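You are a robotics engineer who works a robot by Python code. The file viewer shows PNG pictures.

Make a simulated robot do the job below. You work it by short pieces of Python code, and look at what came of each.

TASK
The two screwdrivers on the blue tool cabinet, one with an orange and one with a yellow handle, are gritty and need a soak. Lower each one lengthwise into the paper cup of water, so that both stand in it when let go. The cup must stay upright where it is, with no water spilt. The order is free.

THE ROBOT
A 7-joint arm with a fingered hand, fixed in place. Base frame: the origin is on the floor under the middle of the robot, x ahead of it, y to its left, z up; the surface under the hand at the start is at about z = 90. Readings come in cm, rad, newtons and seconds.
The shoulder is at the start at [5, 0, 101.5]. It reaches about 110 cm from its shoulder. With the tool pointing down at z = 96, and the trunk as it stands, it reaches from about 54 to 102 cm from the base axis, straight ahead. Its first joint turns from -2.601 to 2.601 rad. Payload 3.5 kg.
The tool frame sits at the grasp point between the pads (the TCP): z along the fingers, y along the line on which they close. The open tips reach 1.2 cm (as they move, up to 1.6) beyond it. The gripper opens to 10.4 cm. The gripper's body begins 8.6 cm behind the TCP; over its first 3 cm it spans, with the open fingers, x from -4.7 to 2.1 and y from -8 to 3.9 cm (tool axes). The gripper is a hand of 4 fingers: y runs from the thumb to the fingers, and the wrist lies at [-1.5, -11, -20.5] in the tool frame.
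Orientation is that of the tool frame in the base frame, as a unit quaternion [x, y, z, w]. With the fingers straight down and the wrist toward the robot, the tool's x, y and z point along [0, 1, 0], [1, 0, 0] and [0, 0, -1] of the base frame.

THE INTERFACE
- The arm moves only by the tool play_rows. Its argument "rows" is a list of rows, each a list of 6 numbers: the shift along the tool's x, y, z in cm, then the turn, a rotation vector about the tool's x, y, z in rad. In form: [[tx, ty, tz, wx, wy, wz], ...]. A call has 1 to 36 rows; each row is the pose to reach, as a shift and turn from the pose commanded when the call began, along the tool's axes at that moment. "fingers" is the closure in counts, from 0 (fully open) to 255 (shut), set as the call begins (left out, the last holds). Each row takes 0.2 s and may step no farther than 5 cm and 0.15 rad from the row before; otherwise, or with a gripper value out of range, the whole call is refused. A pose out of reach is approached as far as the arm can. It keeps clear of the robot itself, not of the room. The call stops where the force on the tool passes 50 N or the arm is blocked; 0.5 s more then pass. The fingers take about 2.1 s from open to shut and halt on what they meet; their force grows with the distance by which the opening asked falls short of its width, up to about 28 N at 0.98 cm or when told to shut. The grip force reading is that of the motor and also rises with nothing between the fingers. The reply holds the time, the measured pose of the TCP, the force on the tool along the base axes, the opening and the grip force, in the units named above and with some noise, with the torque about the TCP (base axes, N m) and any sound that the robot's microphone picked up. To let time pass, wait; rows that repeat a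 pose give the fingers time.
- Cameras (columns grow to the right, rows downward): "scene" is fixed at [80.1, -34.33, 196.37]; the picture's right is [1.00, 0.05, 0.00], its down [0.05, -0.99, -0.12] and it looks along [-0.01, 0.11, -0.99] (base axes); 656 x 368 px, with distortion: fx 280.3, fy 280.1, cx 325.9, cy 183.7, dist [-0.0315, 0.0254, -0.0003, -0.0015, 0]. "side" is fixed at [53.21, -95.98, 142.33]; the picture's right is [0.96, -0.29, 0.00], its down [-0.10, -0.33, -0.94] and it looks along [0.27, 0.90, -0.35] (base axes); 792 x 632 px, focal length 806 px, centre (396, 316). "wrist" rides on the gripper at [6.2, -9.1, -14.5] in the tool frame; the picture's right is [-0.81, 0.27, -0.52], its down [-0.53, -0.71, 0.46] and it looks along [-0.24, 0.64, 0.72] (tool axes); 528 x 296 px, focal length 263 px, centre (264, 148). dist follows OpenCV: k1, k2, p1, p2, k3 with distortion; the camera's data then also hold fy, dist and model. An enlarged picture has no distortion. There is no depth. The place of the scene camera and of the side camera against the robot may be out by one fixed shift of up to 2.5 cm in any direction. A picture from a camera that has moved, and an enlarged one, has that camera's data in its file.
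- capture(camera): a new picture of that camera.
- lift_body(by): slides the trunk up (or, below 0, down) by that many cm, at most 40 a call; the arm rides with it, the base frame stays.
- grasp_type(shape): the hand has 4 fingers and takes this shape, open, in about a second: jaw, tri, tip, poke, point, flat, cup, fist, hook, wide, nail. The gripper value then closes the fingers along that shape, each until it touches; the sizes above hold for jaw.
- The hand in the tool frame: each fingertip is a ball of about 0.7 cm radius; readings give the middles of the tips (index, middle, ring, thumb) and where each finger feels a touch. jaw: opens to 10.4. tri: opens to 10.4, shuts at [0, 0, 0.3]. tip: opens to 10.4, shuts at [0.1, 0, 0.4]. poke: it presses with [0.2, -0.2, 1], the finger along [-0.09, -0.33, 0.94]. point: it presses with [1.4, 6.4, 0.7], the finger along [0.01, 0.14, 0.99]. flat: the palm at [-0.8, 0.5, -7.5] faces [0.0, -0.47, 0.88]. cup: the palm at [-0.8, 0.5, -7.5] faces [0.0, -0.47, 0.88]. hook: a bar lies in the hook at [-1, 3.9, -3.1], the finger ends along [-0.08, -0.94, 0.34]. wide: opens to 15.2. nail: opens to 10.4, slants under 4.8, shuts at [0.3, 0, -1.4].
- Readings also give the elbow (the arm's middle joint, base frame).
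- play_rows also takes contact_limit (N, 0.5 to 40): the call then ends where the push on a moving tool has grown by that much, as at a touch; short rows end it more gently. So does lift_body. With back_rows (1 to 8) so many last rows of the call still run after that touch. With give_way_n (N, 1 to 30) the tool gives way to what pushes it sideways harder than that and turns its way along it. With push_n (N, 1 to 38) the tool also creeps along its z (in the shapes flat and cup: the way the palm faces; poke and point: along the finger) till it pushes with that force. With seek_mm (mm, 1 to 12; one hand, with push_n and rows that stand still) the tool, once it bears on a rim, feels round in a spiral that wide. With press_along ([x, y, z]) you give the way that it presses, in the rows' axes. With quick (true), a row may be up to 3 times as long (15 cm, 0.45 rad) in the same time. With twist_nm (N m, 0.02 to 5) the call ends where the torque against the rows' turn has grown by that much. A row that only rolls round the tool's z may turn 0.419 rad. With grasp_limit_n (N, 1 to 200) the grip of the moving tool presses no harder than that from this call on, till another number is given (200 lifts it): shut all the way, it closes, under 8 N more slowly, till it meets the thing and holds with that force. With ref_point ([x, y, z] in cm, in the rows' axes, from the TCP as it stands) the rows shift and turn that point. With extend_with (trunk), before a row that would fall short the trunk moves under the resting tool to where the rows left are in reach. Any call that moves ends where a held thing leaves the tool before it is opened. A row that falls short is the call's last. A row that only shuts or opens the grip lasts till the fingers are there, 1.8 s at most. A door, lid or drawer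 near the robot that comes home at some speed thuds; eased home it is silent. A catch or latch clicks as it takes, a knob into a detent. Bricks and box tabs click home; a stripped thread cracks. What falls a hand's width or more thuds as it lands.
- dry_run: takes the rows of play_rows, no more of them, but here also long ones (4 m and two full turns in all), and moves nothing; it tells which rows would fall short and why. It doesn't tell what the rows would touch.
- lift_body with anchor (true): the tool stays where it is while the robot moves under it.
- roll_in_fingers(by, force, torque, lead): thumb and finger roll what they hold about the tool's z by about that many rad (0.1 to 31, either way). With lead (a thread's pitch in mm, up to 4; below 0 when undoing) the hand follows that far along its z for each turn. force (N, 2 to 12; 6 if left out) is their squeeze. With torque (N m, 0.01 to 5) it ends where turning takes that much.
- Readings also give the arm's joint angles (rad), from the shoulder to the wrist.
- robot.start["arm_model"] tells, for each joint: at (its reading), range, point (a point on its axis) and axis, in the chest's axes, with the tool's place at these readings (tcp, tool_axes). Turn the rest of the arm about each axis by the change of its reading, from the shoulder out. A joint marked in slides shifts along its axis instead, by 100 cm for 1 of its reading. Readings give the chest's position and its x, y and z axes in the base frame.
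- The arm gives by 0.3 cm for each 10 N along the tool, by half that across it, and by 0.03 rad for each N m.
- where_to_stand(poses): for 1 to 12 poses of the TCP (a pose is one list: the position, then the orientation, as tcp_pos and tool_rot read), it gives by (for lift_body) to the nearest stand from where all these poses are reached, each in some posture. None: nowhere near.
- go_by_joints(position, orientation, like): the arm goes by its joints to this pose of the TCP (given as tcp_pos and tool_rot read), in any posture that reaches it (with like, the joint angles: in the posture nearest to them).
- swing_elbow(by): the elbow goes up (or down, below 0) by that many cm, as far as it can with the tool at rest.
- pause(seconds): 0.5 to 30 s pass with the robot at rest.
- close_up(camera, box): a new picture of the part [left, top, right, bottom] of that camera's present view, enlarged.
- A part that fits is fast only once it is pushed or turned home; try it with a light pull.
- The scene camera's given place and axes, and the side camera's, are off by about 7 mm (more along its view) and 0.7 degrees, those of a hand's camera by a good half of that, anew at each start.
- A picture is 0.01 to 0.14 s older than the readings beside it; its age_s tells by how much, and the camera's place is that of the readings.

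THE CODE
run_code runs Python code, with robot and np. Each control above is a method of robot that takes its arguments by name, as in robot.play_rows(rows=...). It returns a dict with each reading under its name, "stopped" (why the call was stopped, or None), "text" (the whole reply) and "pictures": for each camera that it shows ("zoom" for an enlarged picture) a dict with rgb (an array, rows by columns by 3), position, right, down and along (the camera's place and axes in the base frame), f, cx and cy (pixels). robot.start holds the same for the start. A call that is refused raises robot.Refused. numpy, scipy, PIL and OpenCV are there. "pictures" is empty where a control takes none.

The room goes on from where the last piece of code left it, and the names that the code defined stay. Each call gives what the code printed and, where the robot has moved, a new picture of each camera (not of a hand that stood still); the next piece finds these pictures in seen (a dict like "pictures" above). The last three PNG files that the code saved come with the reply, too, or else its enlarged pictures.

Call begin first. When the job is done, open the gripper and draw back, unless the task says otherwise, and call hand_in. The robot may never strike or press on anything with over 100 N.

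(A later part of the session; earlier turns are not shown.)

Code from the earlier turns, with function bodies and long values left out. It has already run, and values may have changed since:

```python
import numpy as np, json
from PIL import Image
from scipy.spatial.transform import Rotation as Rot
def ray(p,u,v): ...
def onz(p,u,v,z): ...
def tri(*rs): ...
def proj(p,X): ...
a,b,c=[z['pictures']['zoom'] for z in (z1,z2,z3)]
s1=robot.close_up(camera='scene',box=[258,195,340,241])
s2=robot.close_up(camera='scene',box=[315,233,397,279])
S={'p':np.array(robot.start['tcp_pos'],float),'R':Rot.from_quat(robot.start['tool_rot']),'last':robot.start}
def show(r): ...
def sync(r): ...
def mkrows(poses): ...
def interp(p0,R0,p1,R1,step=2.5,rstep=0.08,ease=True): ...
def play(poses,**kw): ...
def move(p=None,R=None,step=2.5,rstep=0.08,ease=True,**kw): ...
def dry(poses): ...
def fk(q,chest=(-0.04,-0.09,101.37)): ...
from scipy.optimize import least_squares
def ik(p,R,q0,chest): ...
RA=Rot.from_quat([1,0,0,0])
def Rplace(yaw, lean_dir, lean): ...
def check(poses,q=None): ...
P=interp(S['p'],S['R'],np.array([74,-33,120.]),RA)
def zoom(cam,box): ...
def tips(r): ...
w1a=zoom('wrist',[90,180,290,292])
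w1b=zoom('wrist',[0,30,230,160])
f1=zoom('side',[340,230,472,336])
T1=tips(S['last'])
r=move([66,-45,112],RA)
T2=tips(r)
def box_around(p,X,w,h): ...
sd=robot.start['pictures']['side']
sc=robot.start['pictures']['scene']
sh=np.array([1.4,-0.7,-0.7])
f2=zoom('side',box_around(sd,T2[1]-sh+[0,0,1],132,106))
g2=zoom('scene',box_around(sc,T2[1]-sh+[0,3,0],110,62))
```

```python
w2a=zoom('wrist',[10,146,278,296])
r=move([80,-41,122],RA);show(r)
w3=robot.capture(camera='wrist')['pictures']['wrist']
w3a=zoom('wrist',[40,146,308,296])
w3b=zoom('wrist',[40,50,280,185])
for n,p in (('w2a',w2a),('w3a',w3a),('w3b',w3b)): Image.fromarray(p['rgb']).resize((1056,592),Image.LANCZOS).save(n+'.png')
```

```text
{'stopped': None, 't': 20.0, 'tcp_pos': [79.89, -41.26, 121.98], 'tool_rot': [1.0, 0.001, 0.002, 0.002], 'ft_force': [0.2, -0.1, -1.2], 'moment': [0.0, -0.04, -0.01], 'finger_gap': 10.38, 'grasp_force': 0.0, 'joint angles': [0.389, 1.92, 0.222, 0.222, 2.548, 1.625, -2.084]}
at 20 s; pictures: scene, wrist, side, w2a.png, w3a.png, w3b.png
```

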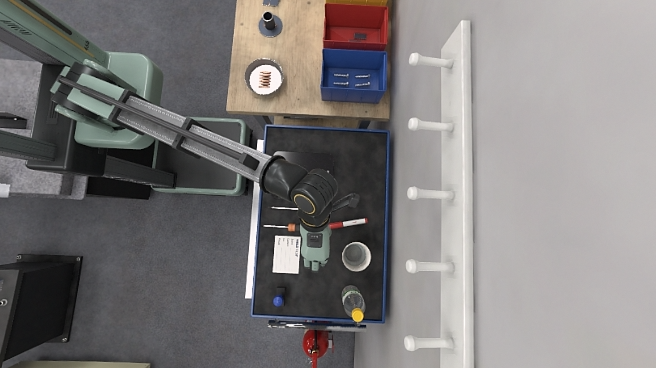

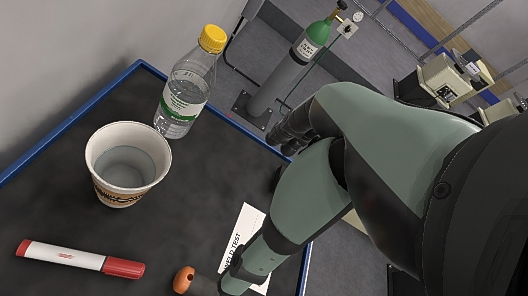

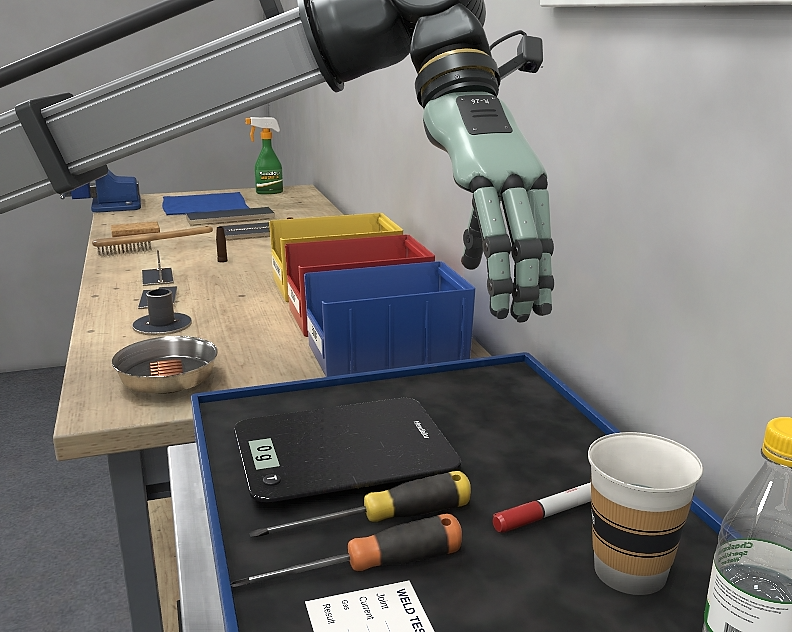

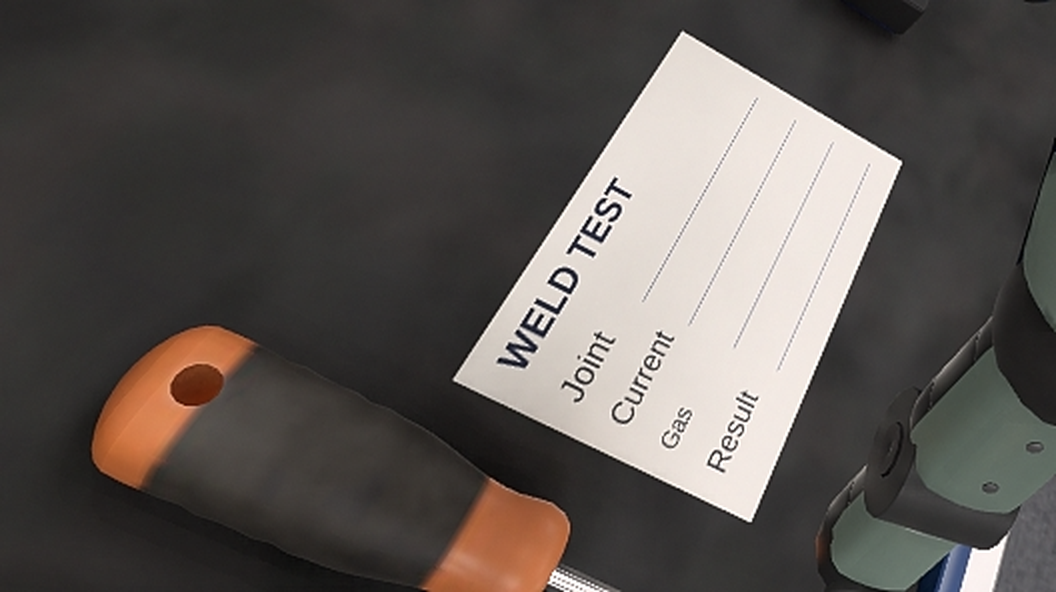

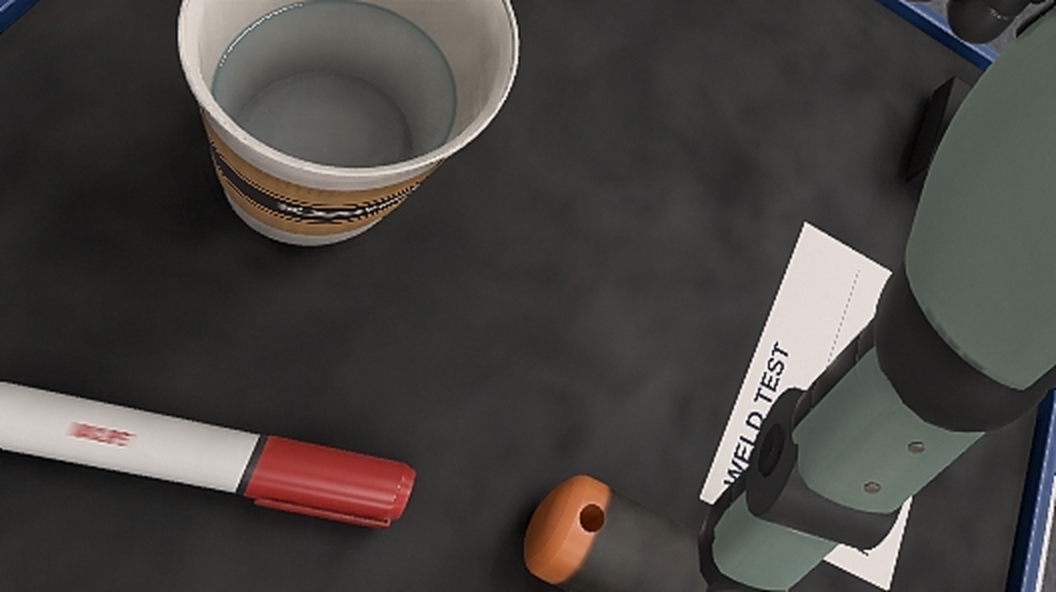

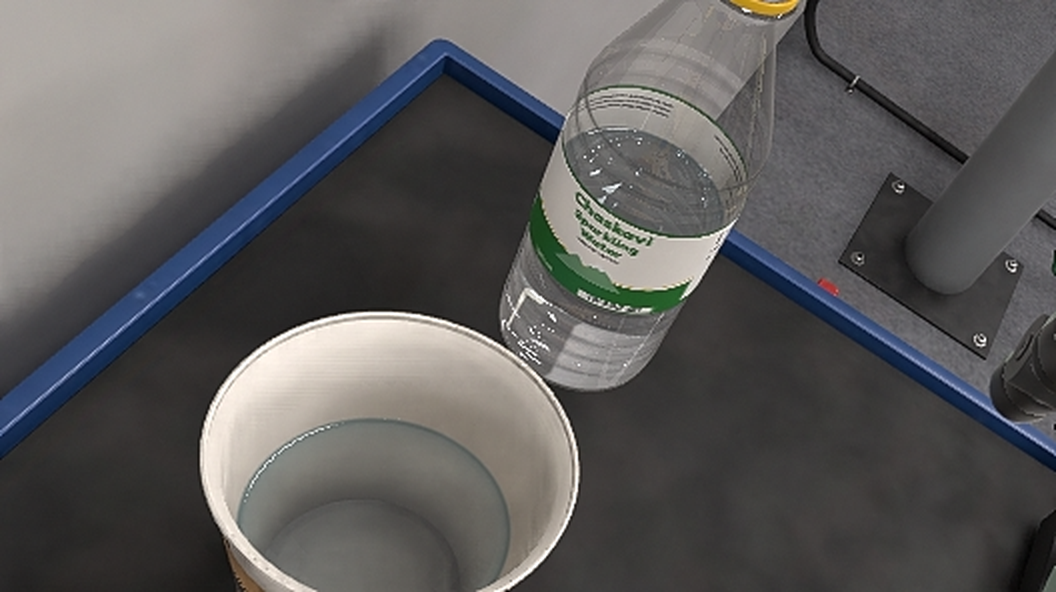

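```python
obs=[]
def add(cam,p,s,**k):
    for n,uv in k.items(): obs.append((cam,p,n,(np.array(uv,float)+0.5)/s-0.5 if s!=1 else np.array(uv,float)))
S1=s1['pictures']['zoom'];S2=s2['pictures']['zoom']
add('scene',S1,1,ytip=(79,101),yhole=(528,130),otip=(13,245),ohole=(439,278),TL=(137,325),TR=(340,336))
add('scene',a,1,BL=(198,228),BR=(262,231))
add('scene',g2,1,TR=(528,64),BR=(515,284),ohole=(602,22))
add('side',b,1,ytip=(113,355),yhole=(697,195),otip=(60,497),ohole=(668,320),TL=(270,545),TR=(564,487))
add('wrist',w1a,1,yhole=(117,134),ohole=(249,54),TR=(319,65),TL=(439,132))
add('wrist',w2a,2,ohole=(197,385),TR=(453,380),TL=(751,522),BR=(682,31),BL=(902,161))
add('wrist',w3a,2,ohole=(592,517),TR=(699,497),BR=(805,222),TL=(889,589))
known=[('side',f1,T1[0],(518,445)),('side',f1,T1[1],(396,470)),('side',f1,T1[2],(275,458)),('side',f2,T2[0],(541,372)),('side',f2,T2[1],(393,420)),('side',f2,T2[2],(246,417))]
rim=[('scene',S2,uv) for uv in [(216,191),(446,191),(331,73),(331,309)]]+[('side',c,uv) for uv in [(237,152),(549,190),(350,88),(440,251)]]+[('wrist',w1b,uv) for uv in [(196,90),(379,125),(262,41),(310,171)]]+[('wrist',w3b,np.array(uv)/2) for uv in [(200,460),(580,475),(380,311)]]+[('wrist',w3a,np.array(uv)/2) for uv in [(178,35),(519,45),(350,176)]]
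names=sorted({o[2] for o in obs})
def corr(p,cam,x):
    k={'scene':0,'side':6,'wrist':12}[cam];d=x[k:k+3];w=x[k+3:k+6]
    M=np.array([p['right'],p['down'],p['along']]).T
    M2=M@Rot.from_rotvec(w).as_matrix()
    q=dict(p);q['right'],q['down'],q['along']=M2.T
    q['position']=p['position']+(M@d if cam=='wrist' else d+x[18:21]);return q
def res(x):
    X=dict(zip(names,x[25:].reshape(-1,3)));out=[]
    for cam,p,n,uv in obs:
        q=corr(p,cam,x);dist=np.linalg.norm(X[n]-q['position'])
        out+=list((proj(q,X[n])-uv)/q['f']*dist/(0.08 if cam!='wrist' else 0.08))
    for cam,p,Xk,uv in known:
        q=corr(p,cam,x);out+=list((proj(q,Xk)-uv)/q['f']*np.linalg.norm(Xk-q['position'])/0.15)
    for cam,p,uv in rim:
        q=corr(p,cam,x);P=onz(q,*uv,x[23]);out.append((np.linalg.norm(P[:2]-x[21:23])-x[24])/0.12)
    out+=list(x[0:3]/0.5)+list(x[3:6]/0.009)+list(x[6:9]/0.5)+list(x[9:12]/0.009)+list(x[12:15]/0.25)+list(x[15:18]/0.005)+list(x[18:21]/1.5)
    return np.array(out)
x0=np.r_[np.zeros(21),91,-47,107,4.5,np.tile([72,-40,97.],len(names))]
sol=least_squares(res,x0);XC=sol.x
print('rms',np.sqrt(np.mean(sol.fun**2)),np.abs(sol.fun).max())
print('scene',XC[0:3]+XC[18:21],np.degrees(XC[3:6]),'side',XC[6:9]+XC[18:21],np.degrees(XC[9:12]),'wrist',XC[12:15],np.degrees(XC[15:18]))
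print('rim',XC[21:25]);PT=dict(zip(names,XC[25:].reshape(-1,3)))
for n in names: print(n,PT[n])
cov=np.linalg.inv(sol.jac.T@sol.jac);print('sd rim',np.sqrt(np.diag(cov))[21:28])
C=lambda p,cam:corr(p,cam,XC)
zs=PT['TR'][2]
q=C(S1,'scene')
for n,uv in dict(y_end=(561,126),y_neck=(323,114),y_top=(450,85),y_bot=(446,159),y_top2=(500,87),y_bot2=(497,161),o_end=(475,272),o_neck=(240,259),o_top=(365,229),o_bot=(361,304),o_top2=(420,232),o_bot2=(416,307),scale=(490,43)).items(): print(n,onz(q,*uv,zs+1.6))
q=C(S2,'scene')
for z in (zs+5,zs+6,zs+7): 
    A_,B_=onz(q,232,175,z),onz(q,405,175,z);print('water',z,(A_+B_)/2,np.linalg.norm(A_-B_))
A_,B_=onz(q,241,161,zs+0.5),onz(q,374,161,zs+0.5);print('bottom',(A_+B_)/2,np.linalg.norm(A_-B_))
print('cap',tri(ray(C(a,'scene'),408,335),ray(C(w3,'wrist'),214,34)))
```

```text
rms 0.5640782338226038 3.9106594063308036
scene [ 0.99 -0.08  0.09] [-0.16 -0.08  0.1 ] side [ 1.47  0.52 -0.04] [-1.1   0.3   0.17] wrist [ 0.22 -0.18 -0.98] [ 0.01 -0.01  0.19]
rim [ 91.06 -46.85 107.07   4.51]
BL [ 63.19 -55.13  95.73]
BR [ 72.26 -55.11  95.79]
TL [ 63.32 -42.29  96.01]
TR [ 72.32 -42.34  95.91]
ohole [ 76.7  -39.48  99.04]
otip [ 57.68 -39.02  96.55]
yhole [ 80.21 -32.95  98.97]
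ytip [ 60.13 -32.55  96.49]
sd rim [0.16 0.23 0.17 0.03 0.18 0.27 0.37]
y_end [ 81.64 -32.69  97.51]
y_neck [ 71.15 -32.65  97.51]
y_top [ 76.67 -31.12  97.51]
y_bot [ 76.66 -34.37  97.51]
y_top2 [ 78.88 -31.1   97.51]
y_bot2 [ 78.9  -34.35  97.51]
o_end [ 78.17 -39.21  97.51]
o_neck [ 67.88 -39.12  97.51]
o_top [ 73.27 -37.57  97.51]
o_bot [ 73.27 -40.82  97.51]
o_top2 [ 75.68 -37.59  97.51]
o_bot2 [ 75.68 -40.83  97.51]
scale [ 78.34 -29.19  97.51]
water 100.91004414783166 [ 91.24 -47.05 100.91] 7.250142777774214
water 101.91004414783166 [ 91.14 -46.92 101.91] 7.174268227790288
water 102.91004414783166 [ 91.03 -46.79 102.91] 7.09839367780636
bottom [ 91.22 -47.07  96.41] 5.840420881768739
cap (array([ 90.85, -60.93, 117.42]), [0.09, 0.09])
at 20 s; pictures: none, as the robot has not moved
```

```python
r=move([77.5,-49.5,112],RA,fingers=135);show(r)
r=move([77.5,-49.5,100],RA,step=1.5);show(r);print(r['fingertips'])
r=move([77.5,-49.5,95.8],RA,step=0.2,ease=False,contact_limit=2.0);show(r);print(tips(r))
Tt=tips(r)
f3=zoom('side',box_around(sd,Tt[1]-sh+[0,0,2],150,120))
w4=zoom('wrist',[180,120,400,296])
```

```text
{'stopped': None, 't': 22.5, 'tcp_pos': [77.56, -49.58, 112.13], 'tool_rot': [1.0, 0.001, 0.002, 0.002], 'ft_force': [0.1, -0.9, 0.2], 'moment': [-0.03, -0.03, -0.03], 'finger_gap': 4.85, 'grasp_force': 0.0, 'joint angles': [0.497, 1.803, 0.215, 0.215, 2.58, 1.47, -2.107]}
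{'stopped': None, 't': 25.3, 'tcp_pos': [77.75, -49.63, 100.29], 'tool_rot': [1.0, 0.001, 0.002, 0.002], 'ft_force': [-0.2, -0.2, -0.2], 'moment': [0.03, -0.02, 0.01], 'finger_gap': 4.85, 'grasp_force': 0.0, 'joint angles': [0.496, 1.658, 0.206, 0.206, 2.567, 1.347, -2.026]}
[[0.63, 3.1, 0.44], [-1.05, 3.11, 0.44], [-2.77, 3.15, -0.06], [-0.1, -3.3, 0.31]]
STOP/short stopped in row 18: the force on the tool changed by as much as was asked; the commanded pose now lies on the row's line, as far along as the tool got 1.42
t: 29.4
tcp_pos: [77.62, -49.56, 97.21]
tool_rot: [1.0, 0.001, 0.002, 0.002]
ft_force: [0.0, 0.6, 0.2]
moment: [0.0, -0.02, -0.04]
finger_gap: 4.84
grasp_force: 0.1
shape: jaw
fingertips: [[0.63, 3.1, 0.44], [-1.05, 3.11, 0.44], [-2.77, 3.15, -0.06], [-0.1, -3.3, 0.31]]
joint angles: [0.497, 1.621, 0.204, 0.204, 2.562, 1.318, -2.007]
elbow: [67.33, -33.63, 117.19]
joints allow a turn about the tool's z of: [0.524, -0.524]
trunk travel left (down, up): [-62.1, 8.9]
chest position: [-0.02, 0.02, 113.49]
chest axes: [[1.0, 0.0, 0.0001], [0.0, 1.0, 0.0002], [-0.0001, -0.0002, 1.0]]
stopped in row 18: the force on the tool changed by as much as was asked; the commanded pose now lies on the row's line, as far along as the tool got
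{'stopped': "stopped in row 18: the force on the tool changed by as much as was asked; the commanded pose now lies on the row's line, as far along as the tool got", 't': 29.4, 'tcp_pos': [77.62, -49.56, 97.21], 'tool_rot': [1.0, 0.001, 0.002, 0.002], 'ft_force': [0.0, 0.6, 0.2], 'moment': [0.0, -0.02, -0.04], 'finger_gap': 4.84, 'grasp_force': 0.1, 'joint angles': [0.497, 1.621, 0.204, 0.204, 2.562, 1.318, -2.007]}
[[ 78.26 -52.66  96.78]
 [ 76.58 -52.67  96.78]
 [ 74.86 -52.72  97.27]
 [ 77.51 -46.26  96.89]]
at 29 s; pictures: scene, wrist, side, 035_zoom.png, 036_zoom.png
```

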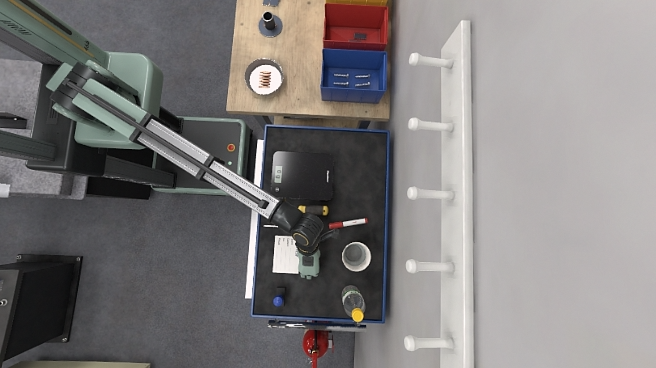

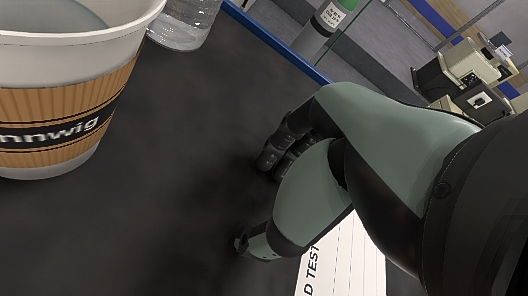

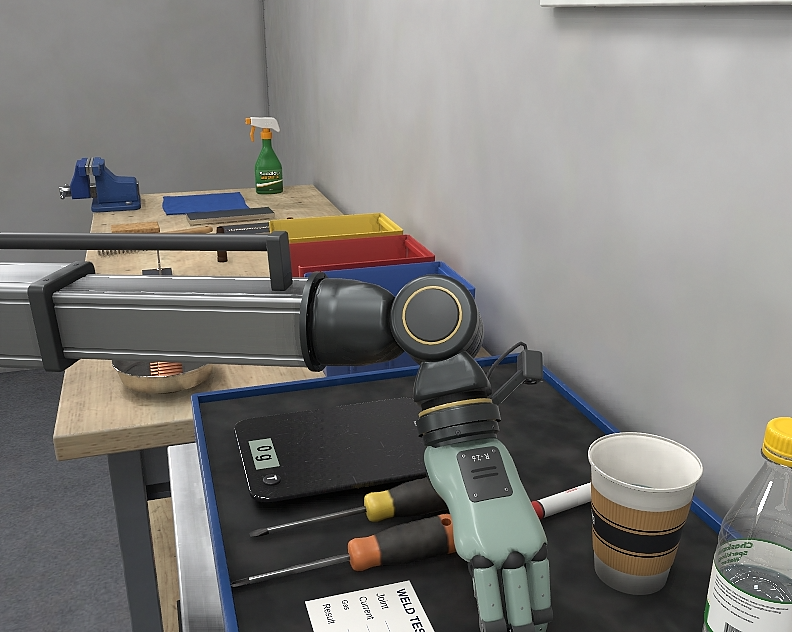

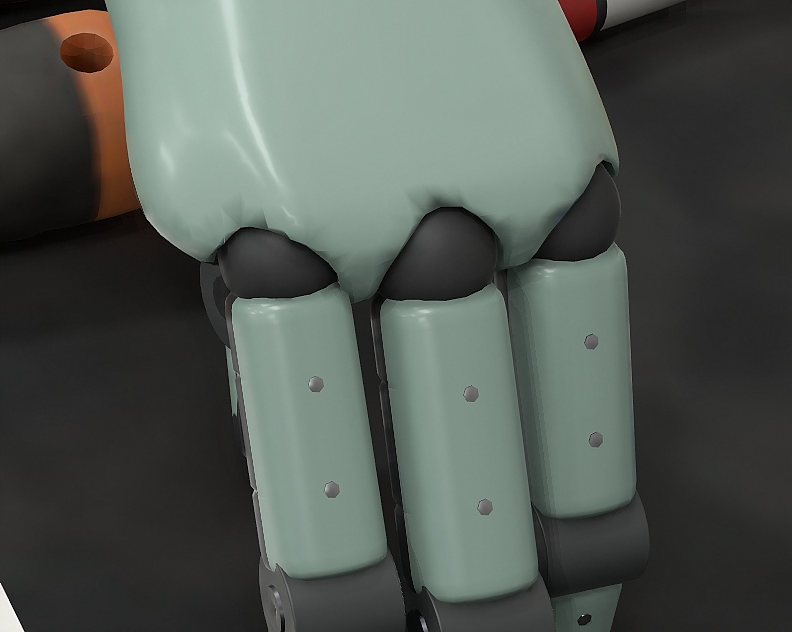

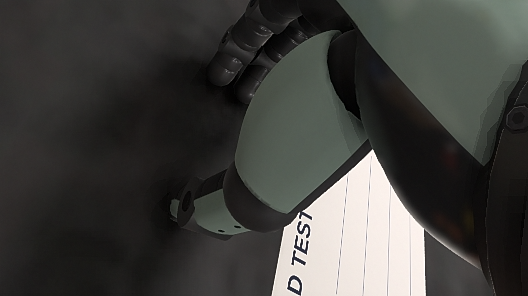

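```python
r=move([77.3,-49.5,104],RA,step=1.5)
r=move([74.7,-39.2,104],RA,step=1.5)
r=move([74.7,-39.2,101],RA,step=0.6,contact_limit=4);show(r);print(tips(r))
w5=zoom('wrist',[130,120,400,296])
f4=zoom('side',[320,450,500,594])
```

```text
{'stopped': None, 't': 35.5, 'tcp_pos': [74.68, -39.36, 101.12], 'tool_rot': [1.0, -0.003, -0.001, -0.001], 'ft_force': [-0.2, 0.8, -0.4], 'moment': [-0.01, 0.03, 0.02], 'finger_gap': 4.84, 'grasp_force': 0.1, 'joint angles': [0.393, 1.679, 0.173, 0.173, 2.545, 1.433, -1.95]}
[[ 75.29 -42.46 100.67]
 [ 73.61 -42.46 100.68]
 [ 71.89 -42.49 101.18]
 [ 74.6  -36.06 100.82]]
at 35 s; pictures: scene, wrist, side, 041_zoom.png, 042_zoom.png
```

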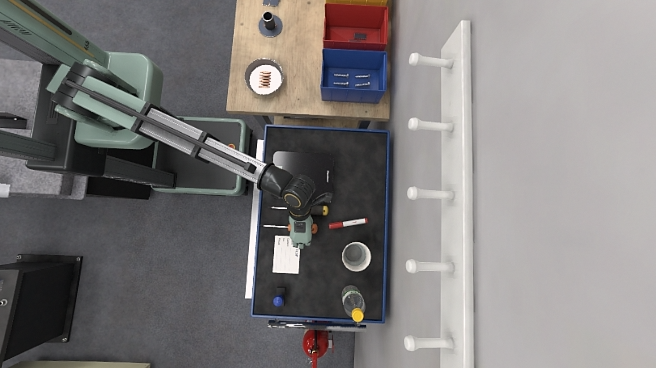

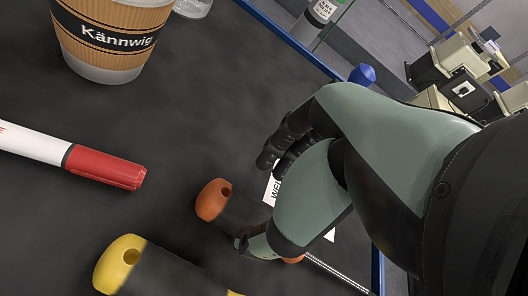

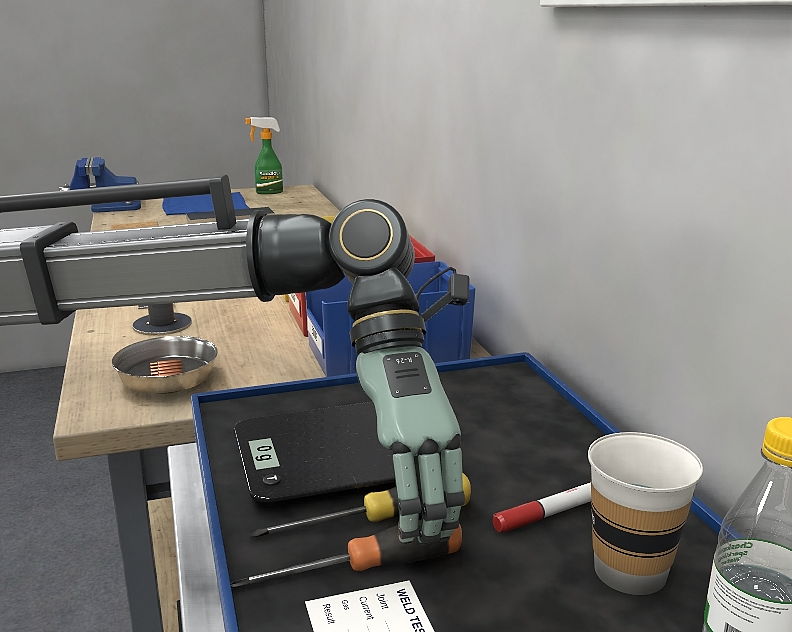

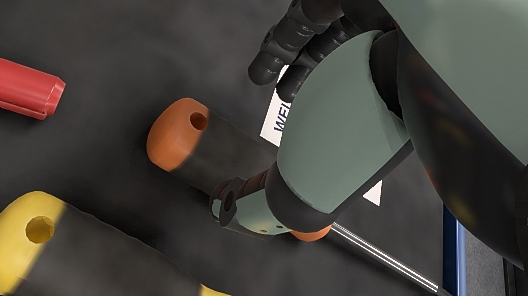

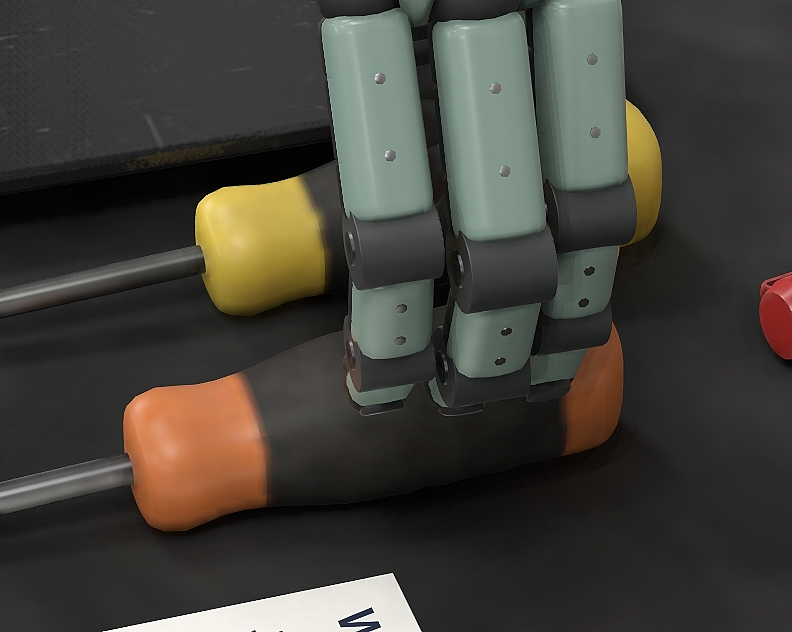

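```python
q=C(w5,'wrist')
print('ohole',onz(q,199,121,99.1),onz(w5,199,121,99.1),'yhole',onz(q,40,230,99.1),onz(w5,40,230,99.1))
print('tips proj corr',[proj(q,t) for t in tips(r)],'raw',[proj(w5,t) for t in tips(r)])
r=move([74.7,-39.15,97.5],RA,step=0.3,ease=False,contact_limit=3.5);show(r);print(tips(r))
w6=zoom('wrist',[130,120,400,296])
f5=zoom('side',[320,470,500,614])
```

```text
ohole [ 76.84 -39.49  99.1 ] [ 76.89 -39.42  99.1 ] yhole [ 80.32 -33.03  99.1 ] [ 80.18 -33.3   99.1 ]
tips proj corr [array([263.38,  73.92]), array([291.75,  91.8 ]), array([326.09, 105.22]), array([234.83, 208.86])] raw [array([268.19,  71.2 ]), array([297.75,  90.09]), array([333.67, 104.28]), array([238.68, 213.68])]
{'stopped': None, 't': 38.3, 'tcp_pos': [74.78, -39.19, 97.67], 'tool_rot': [1.0, -0.003, -0.001, -0.001], 'ft_force': [-0.4, 0.5, -1.0], 'moment': [-0.03, -0.01, 0.04], 'finger_gap': 4.84, 'grasp_force': 0.0, 'joint angles': [0.391, 1.634, 0.171, 0.171, 2.541, 1.395, -1.923]}
[[ 75.39 -42.29  97.22]
 [ 73.71 -42.29  97.23]
 [ 71.99 -42.32  97.73]
 [ 74.7  -35.89  97.37]]
at 38 s; pictures: scene, wrist, side, 045_zoom.png, 046_zoom.png
```

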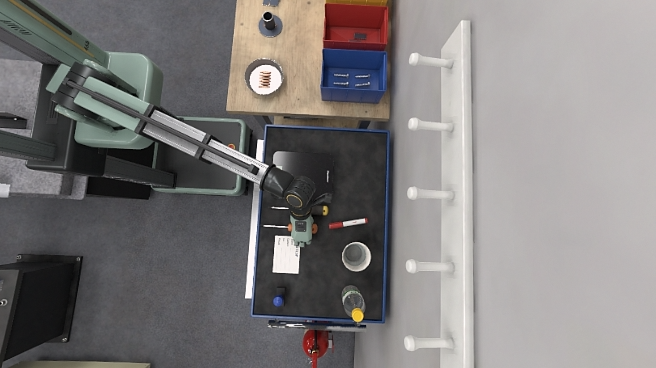

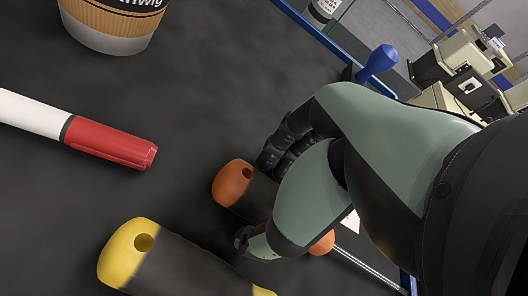

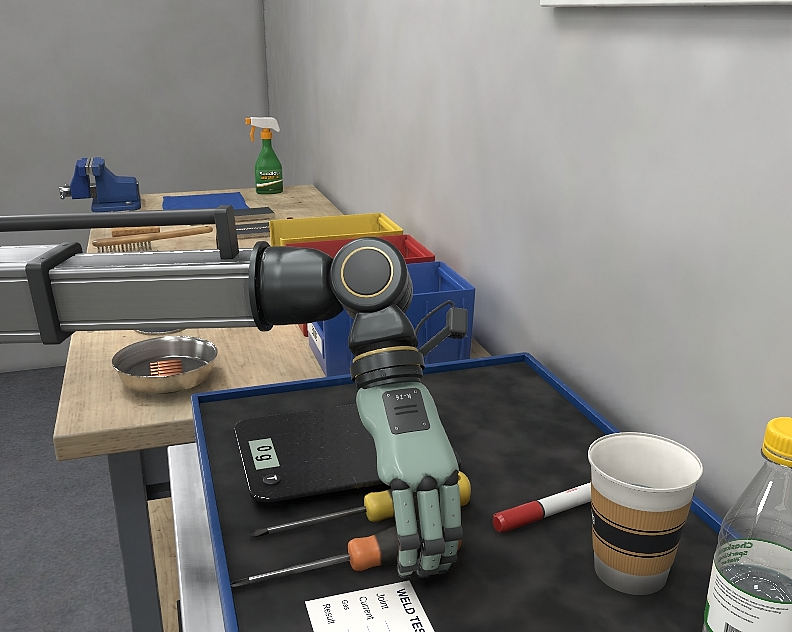

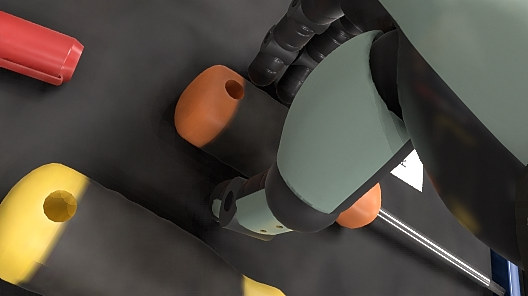

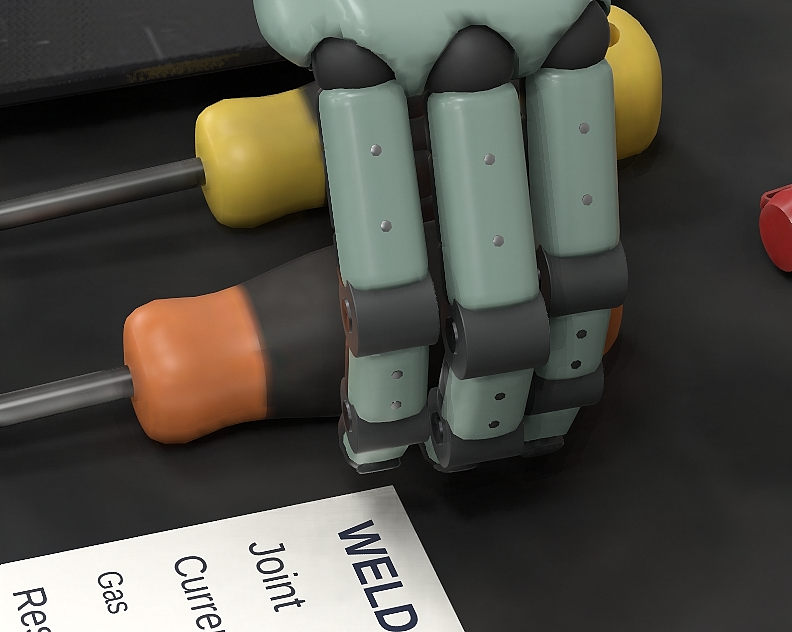

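```python
r=play([(S['p'],S['R'])]*6,fingers=255,grasp_limit_n=18);print(r['text'])
r=move(S['p']+[0.4,0,3.5],step=0.5);print(r['text'])
w7=zoom('wrist',[130,120,440,296])
f6=zoom('side',[220,420,480,628])
```

```text
t: 40.9
tcp_pos: [74.78, -39.2, 97.66]
tool_rot: [1.0, -0.003, -0.001, -0.001]
ft_force: [-0.5, -0.8, -0.5]
mean force: [0.17, -0.27, 0.39]
moment: [0.02, 0.0, -0.02]
finger_gap: 2.44
grasp_force: 17.9
shape: jaw
fingertips: [[0.53, 1.87, 0.37], [-1.11, 1.9, 0.4], [-2.73, 1.8, 0.06], [0.11, -2.15, 0.37]]
touch: [[0.58, 1.54, 0.39], [-1.07, 1.36, 0.3], [-2.64, 1.27, 0.02], [0.08, -1.86, 0.4]]
joint angles: [0.391, 1.634, 0.171, 0.171, 2.541, 1.395, -1.923]
elbow: [63.97, -24.59, 117.57]
joints allow a turn about the tool's z of: [1.047, -0.698]
trunk travel left (down, up): [-62.1, 8.9]
chest position: [-0.02, 0.03, 113.49]
chest axes: [[1.0, 0.0, 0.0002], [0.0, 1.0, 0.0001], [-0.0002, -0.0001, 1.0]]
t: 43.2
tcp_pos: [75.19, -39.18, 101.01]
tool_rot: [1.0, -0.003, 0.0, -0.001]
ft_force: [0.2, 0.3, -0.6]
moment: [0.0, -0.03, -0.02]
finger_gap: 2.39
grasp_force: 18.9
shape: jaw
fingertips: [[0.53, 1.87, 0.37], [-1.11, 1.9, 0.4], [-2.67, 1.81, 0.14], [0.0, -2.27, 0.3]]
touch: [[0.54, 1.53, 0.45], [-1.04, 1.37, 0.34], [-2.69, 1.31, 0.03], [0.05, -1.89, 0.46]]
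joint angles: [0.389, 1.679, 0.173, 0.173, 2.545, 1.433, -1.946]
elbow: [64.48, -24.53, 120.32]
joints allow a turn about the tool's z of: [0.873, -0.698]
trunk travel left (down, up): [-62.1, 8.9]
chest position: [-0.01, 0.03, 113.49]
chest axes: [[1.0, 0.0, 0.0001], [0.0, 1.0, 0.0001], [-0.0001, -0.0001, 1.0]]
at 43 s; pictures: scene, wrist, side, 050_zoom.png, 051_zoom.png
```

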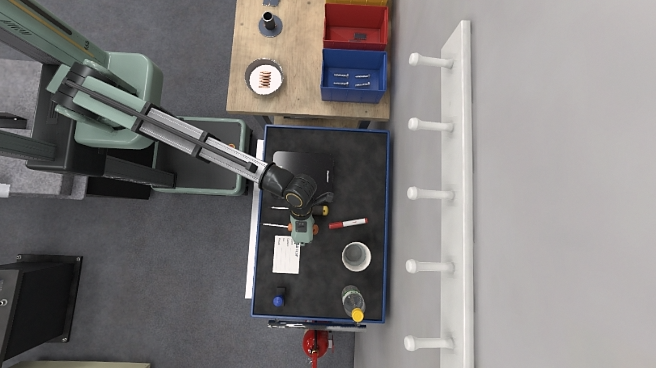

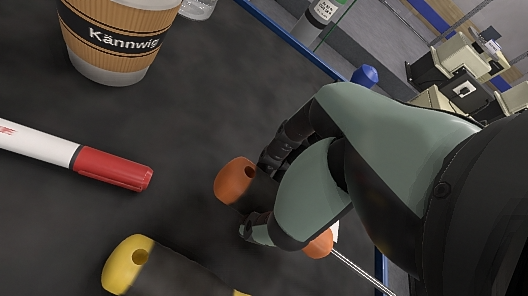

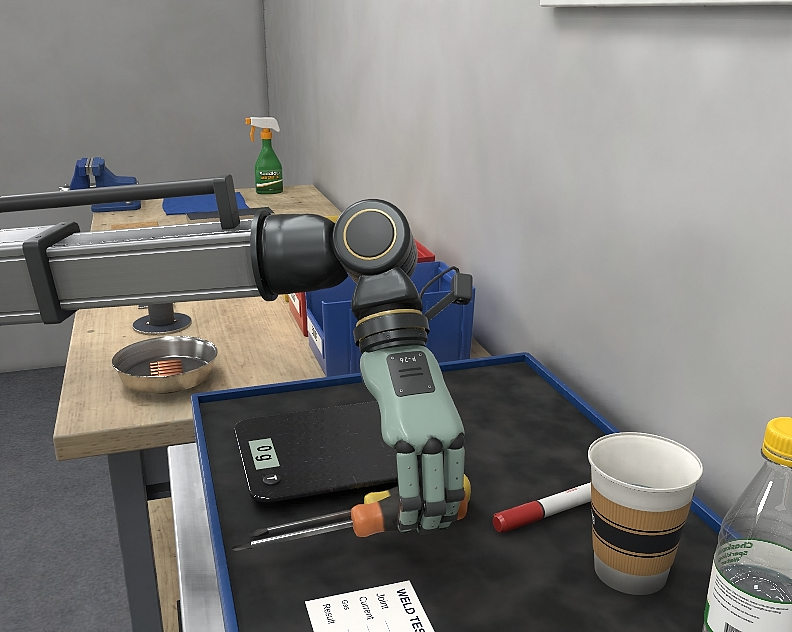

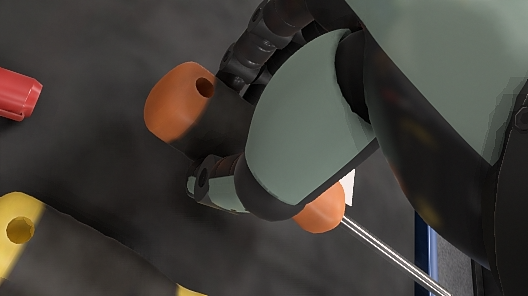

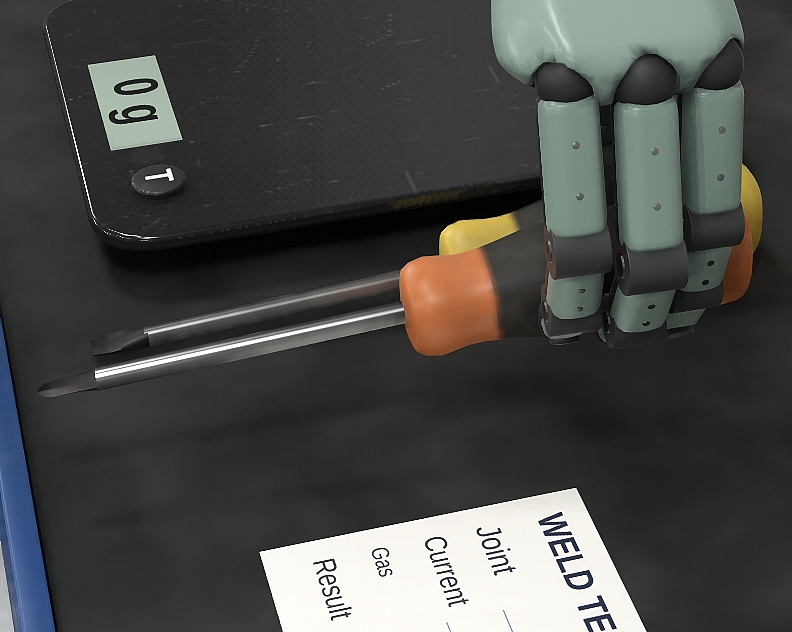

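```python
def totool(X,r=None):
    r=r or S['last'];return Rot.from_quat(r['tool_rot']).inv().apply(np.array(X)-r['tcp_pos'])
r=move([76,-41,116],step=1.2);print(r['text'])
g3=zoom('scene',box_around(C(sc,'scene'),[68,-41,115],110,62))
f7=zoom('side',box_around(C(sd,'side'),[68,-41,115],290,230))
w8=zoom('wrist',[130,120,440,296])
```

```text
t: 47.2
tcp_pos: [76.13, -41.09, 115.96]
tool_rot: [1.0, -0.003, 0.0, -0.001]
ft_force: [0.5, 0.1, -1.4]
moment: [-0.01, -0.06, 0.01]
finger_gap: 2.51
grasp_force: 18.2
shape: jaw
fingertips: [[0.56, 1.85, 0.39], [-1.11, 1.9, 0.4], [-2.83, 1.81, 0.05], [0.0, -2.27, 0.3]]
touch: [[0.62, 1.46, 0.36], [-1.1, 1.4, 0.3], [-2.75, 1.32, 0.0], [-0.01, -1.86, 0.3]]
joint angles: [0.408, 1.864, 0.197, 0.197, 2.557, 1.576, -2.065]
elbow: [65.84, -26.52, 133.77]
joints allow a turn about the tool's z of: [0.698, -0.524]
trunk travel left (down, up): [-62.1, 8.9]
chest position: [-0.01, 0.03, 113.49]
chest axes: [[1.0, 0.0, 0.0001], [0.0, 1.0, 0.0001], [-0.0001, -0.0001, 1.0]]
at 47 s; pictures: scene, wrist, side, 054_zoom.png, 055_zoom.png, 056_zoom.png
```

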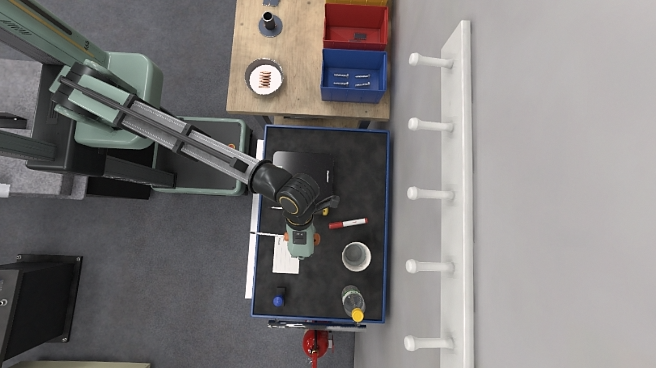

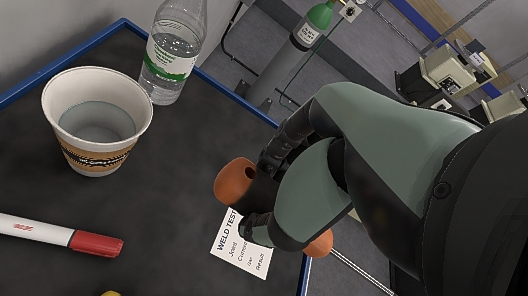

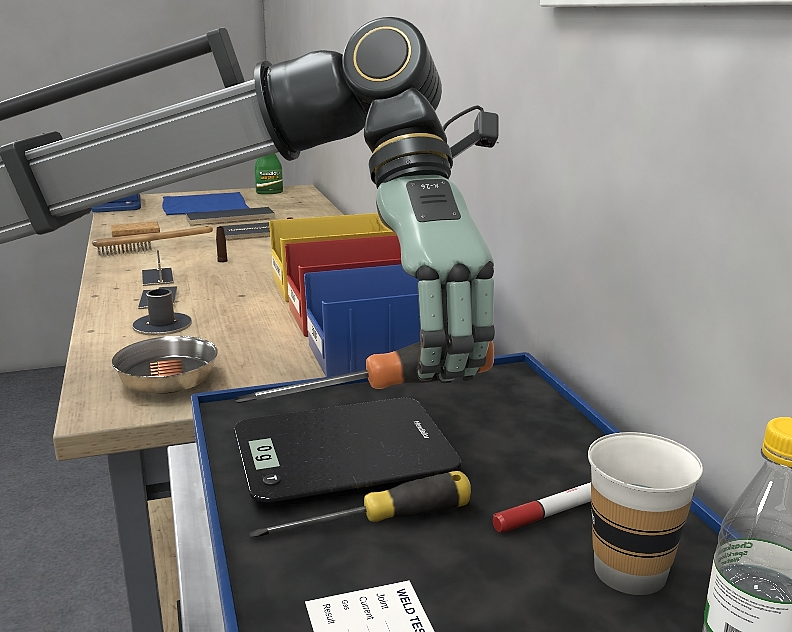

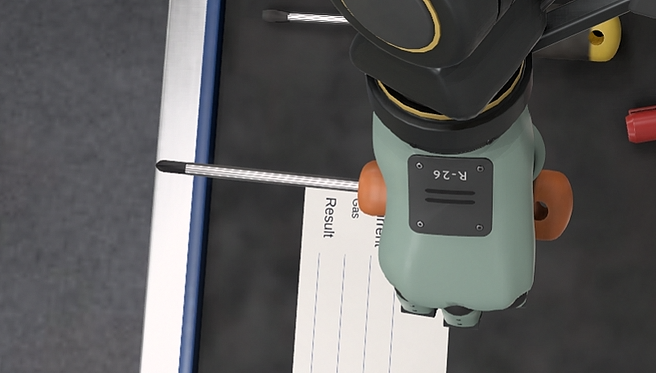

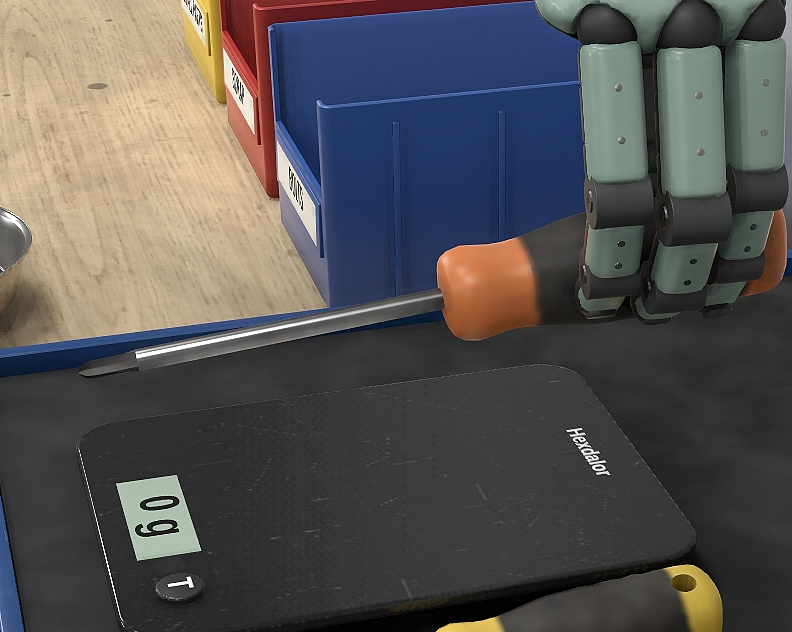

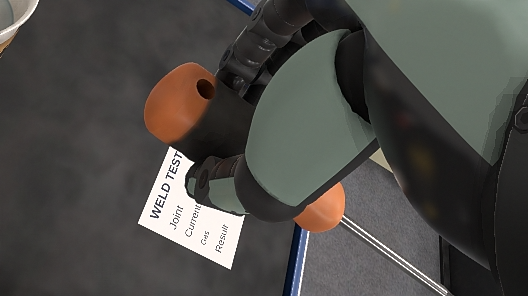

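```python
tp,e=tri(ray(C(g3,'scene'),156,165),ray(C(f7,'side'),78,373));print(tp,e,totool(tp))
nk,e=tri(ray(C(g3,'scene'),359,186),ray(C(f7,'side'),442,299));print(nk,e,totool(nk))
tipT=totool(tp);axT=totool(nk)-tipT;axT/=np.linalg.norm(axT);print(axT)
def Rfor(yaw,lean_dir,lean):
    # like Rplace, but for the held screwdriver's real axis axT
    cr=np.cross(axT,[1,0,0]);Rc=Rot.from_rotvec(cr/np.linalg.norm(cr)*np.arcsin(np.linalg.norm(cr)))
    return Rplace(yaw,lean_dir,lean)*Rc
R1=Rfor(-20,0,0)
P=interp(S['p'],S['R'],np.array([77,-41,124.]),S['R'],1.5)+interp(np.array([77,-41,124.]),S['R'],np.array([80,-44,129.]),R1,1.5,0.07)
check(P);print('tip zmin',min((p+R.apply(tipT))[2] for p,R in P),len(P))
r=play(P);print(r['text'])
tw=np.array(r['tcp_pos'])+Rot.from_quat(r['tool_rot']).apply(tipT);print(tw)
g4=zoom('scene',box_around(C(sc,'scene'),[83,-44,122],110,62))
f8=zoom('side',box_around(C(sd,'side'),[80,-44,122],400,320))
w9=zoom('wrist',[130,120,440,296])
```

```text
[ 59.14 -40.38 114.27] [0.05, 0.05] [-17.    -0.61   1.7 ]
[ 69.31 -40.86 115.3 ] [0.02, 0.02] [-6.82 -0.19  0.67]
[ 0.99  0.04 -0.1 ]
qmin [ 0.4   1.81  0.13  0.13  2.    0.64 -2.11] qmax [ 0.43  1.97  0.21  0.21  2.6   1.65 -0.58] maxstep [0.   0.02 0.   0.   0.05 0.05 0.08] wrist zmin 129.11769804113018
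tip zmin 111.57828591938588 35
t: 54.7
tcp_pos: [80.14, -44.23, 128.94]
tool_rot: [0.734, -0.116, 0.656, 0.132]
ft_force: [0.2, 0.8, -1.0]
moment: [0.02, 0.02, 0.05]
finger_gap: 2.44
grasp_force: 18.2
shape: jaw
fingertips: [[0.56, 1.85, 0.39], [-0.98, 1.83, 0.38], [-2.83, 1.81, 0.05], [-0.1, -2.42, 0.24]]
touch: [[0.64, 1.39, 0.24], [-0.96, 1.43, 0.23], [-2.73, 1.27, 0.03], [-0.02, -1.75, 0.39]]
joint angles: [0.421, 1.805, 0.136, 0.136, 1.998, 0.646, -0.576]
elbow: [55.59, -22.65, 127.04]
joints allow a turn about the tool's z of: [1.047, -4.538]
trunk travel left (down, up): [-62.1, 8.9]
chest position: [-0.02, 0.03, 113.49]
chest axes: [[1.0, 0.0, 0.0002], [0.0, 1.0, 0.0001], [-0.0002, -0.0001, 1.0]]
[ 80.02 -44.3  111.85]
at 55 s; pictures: scene, wrist, side, 059_zoom.png, 060_zoom.png, 061_zoom.png
```

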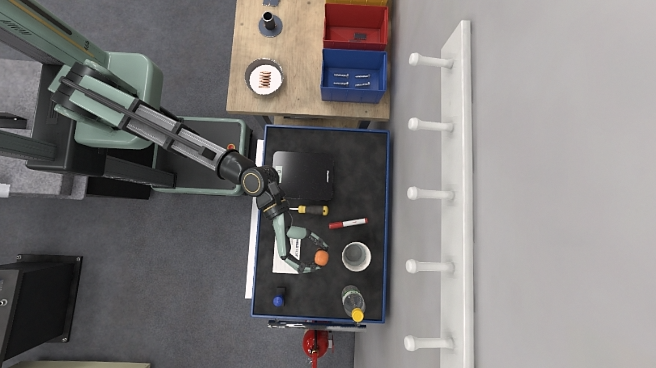

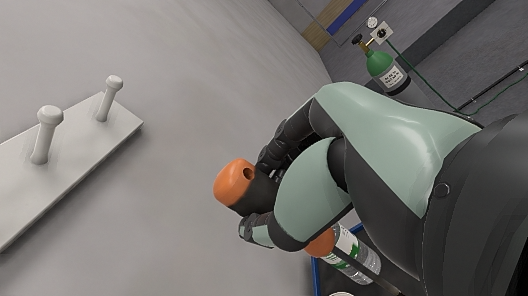

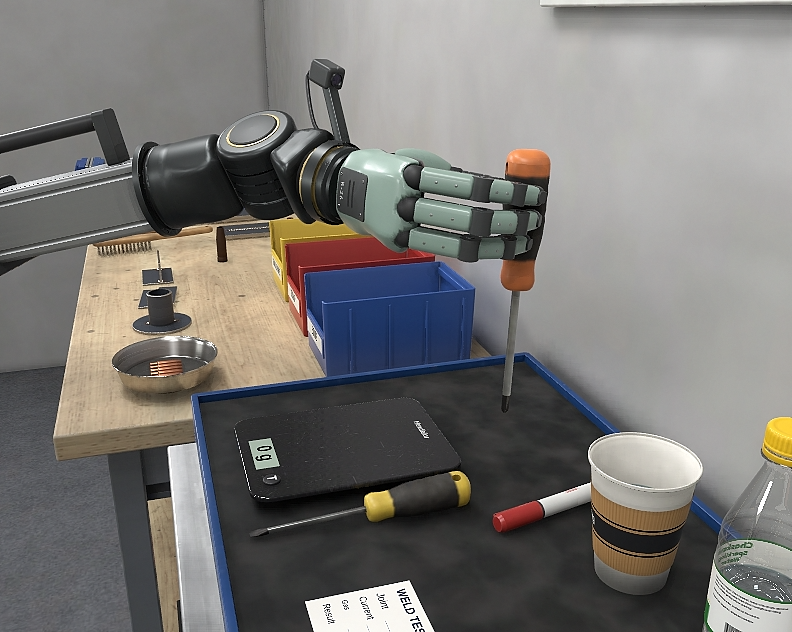

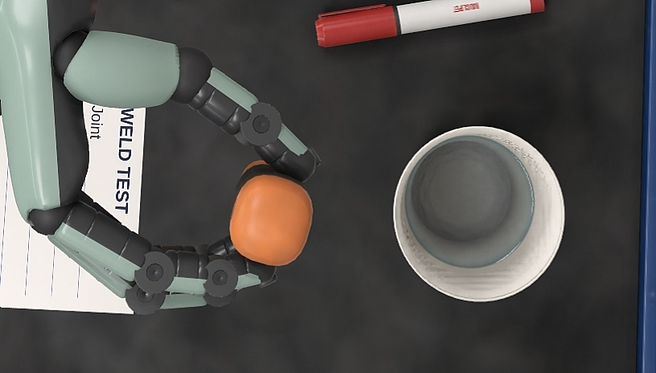

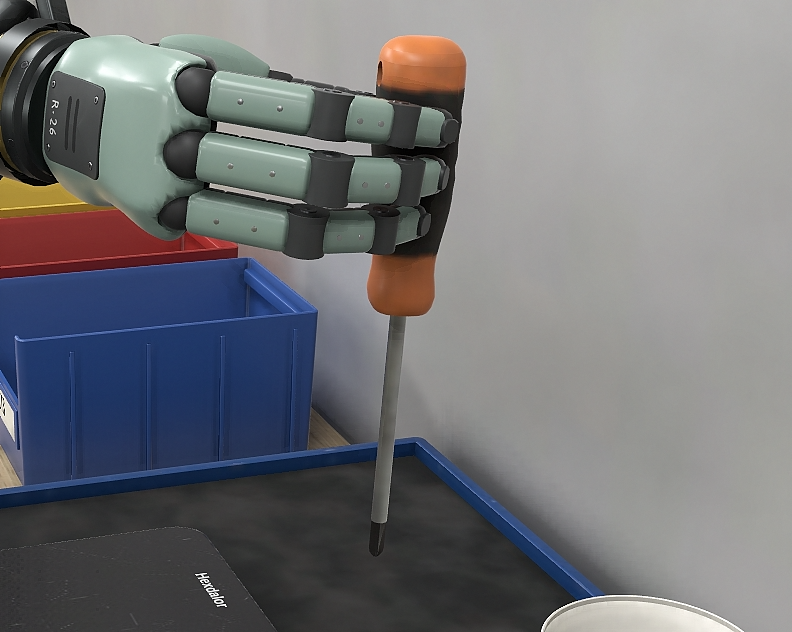

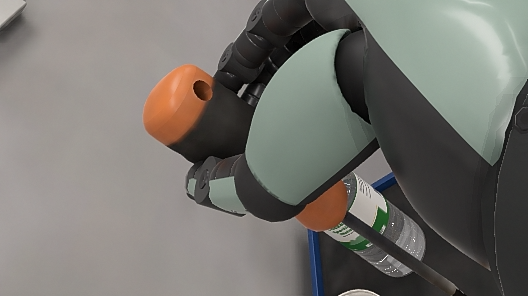

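```python
Rn=Rot.from_quat(S['last']['tool_rot']);pn=np.array(S['last']['tcp_pos'])
q8=C(f8,'side');q9=C(w9,'wrist')
for L in (0,10.2,20.5):
    X=pn+Rn.apply(tipT+axT*L);print(L,X,'side',proj(q8,X),'wrist',proj(q9,X),'scene',proj(C(g4,'scene'),X))
nk,e=tri(ray(q8,398,314),ray(q9,346,218));print('neck',nk,e,totool(nk))
bt,e=tri(ray(q8,423,42),ray(C(g4,'scene'),271,220));print('butt',bt,e,totool(bt))
ax=(bt-nk)/np.linalg.norm(bt-nk);tp,e=tri(ray(q8,375,556),(nk,ax));print('tip',tp,e,totool(tp),np.linalg.norm(tp-bt))
print('old shaft px', [proj(C(w8,'wrist'),np.array([76.13,-41.09,115.96])+Rot.from_quat([1,-0.003,0,-0.001]).apply(tipT+axT*L)) for L in (0,3,10.2)])
```

```text
0 [ 80.02 -44.3  111.85] side [387.42 558.45] wrist [461.29 304.91] scene [269.06 165.3 ]
10.2 [ 80.06 -44.31 122.05] side [402.33 318.14] wrist [332.92 211.4 ] scene [265.68 193.13]
20.5 [ 80.1  -44.31 132.35] side [419.38  43.09] wrist [160.81  86.03] scene [261.17 230.37]
neck [ 79.83 -43.92 121.91] [0.28, 0.28] [-7.02 -0.48  0.33]
butt [ 80.44 -43.92 132.3 ] [0.01, 0.01] [ 3.37 -0.26 -0.18]
tip [ 79.4  -44.   111.93] [0.19, 0.19] [-16.98  -0.67   1.01] 20.39156320181529
old shaft px [array([462.36, 305.95]), array([427.99, 280.87]), array([333.77, 212.12])]
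at 55 s; pictures: none, as the robot has not moved
```

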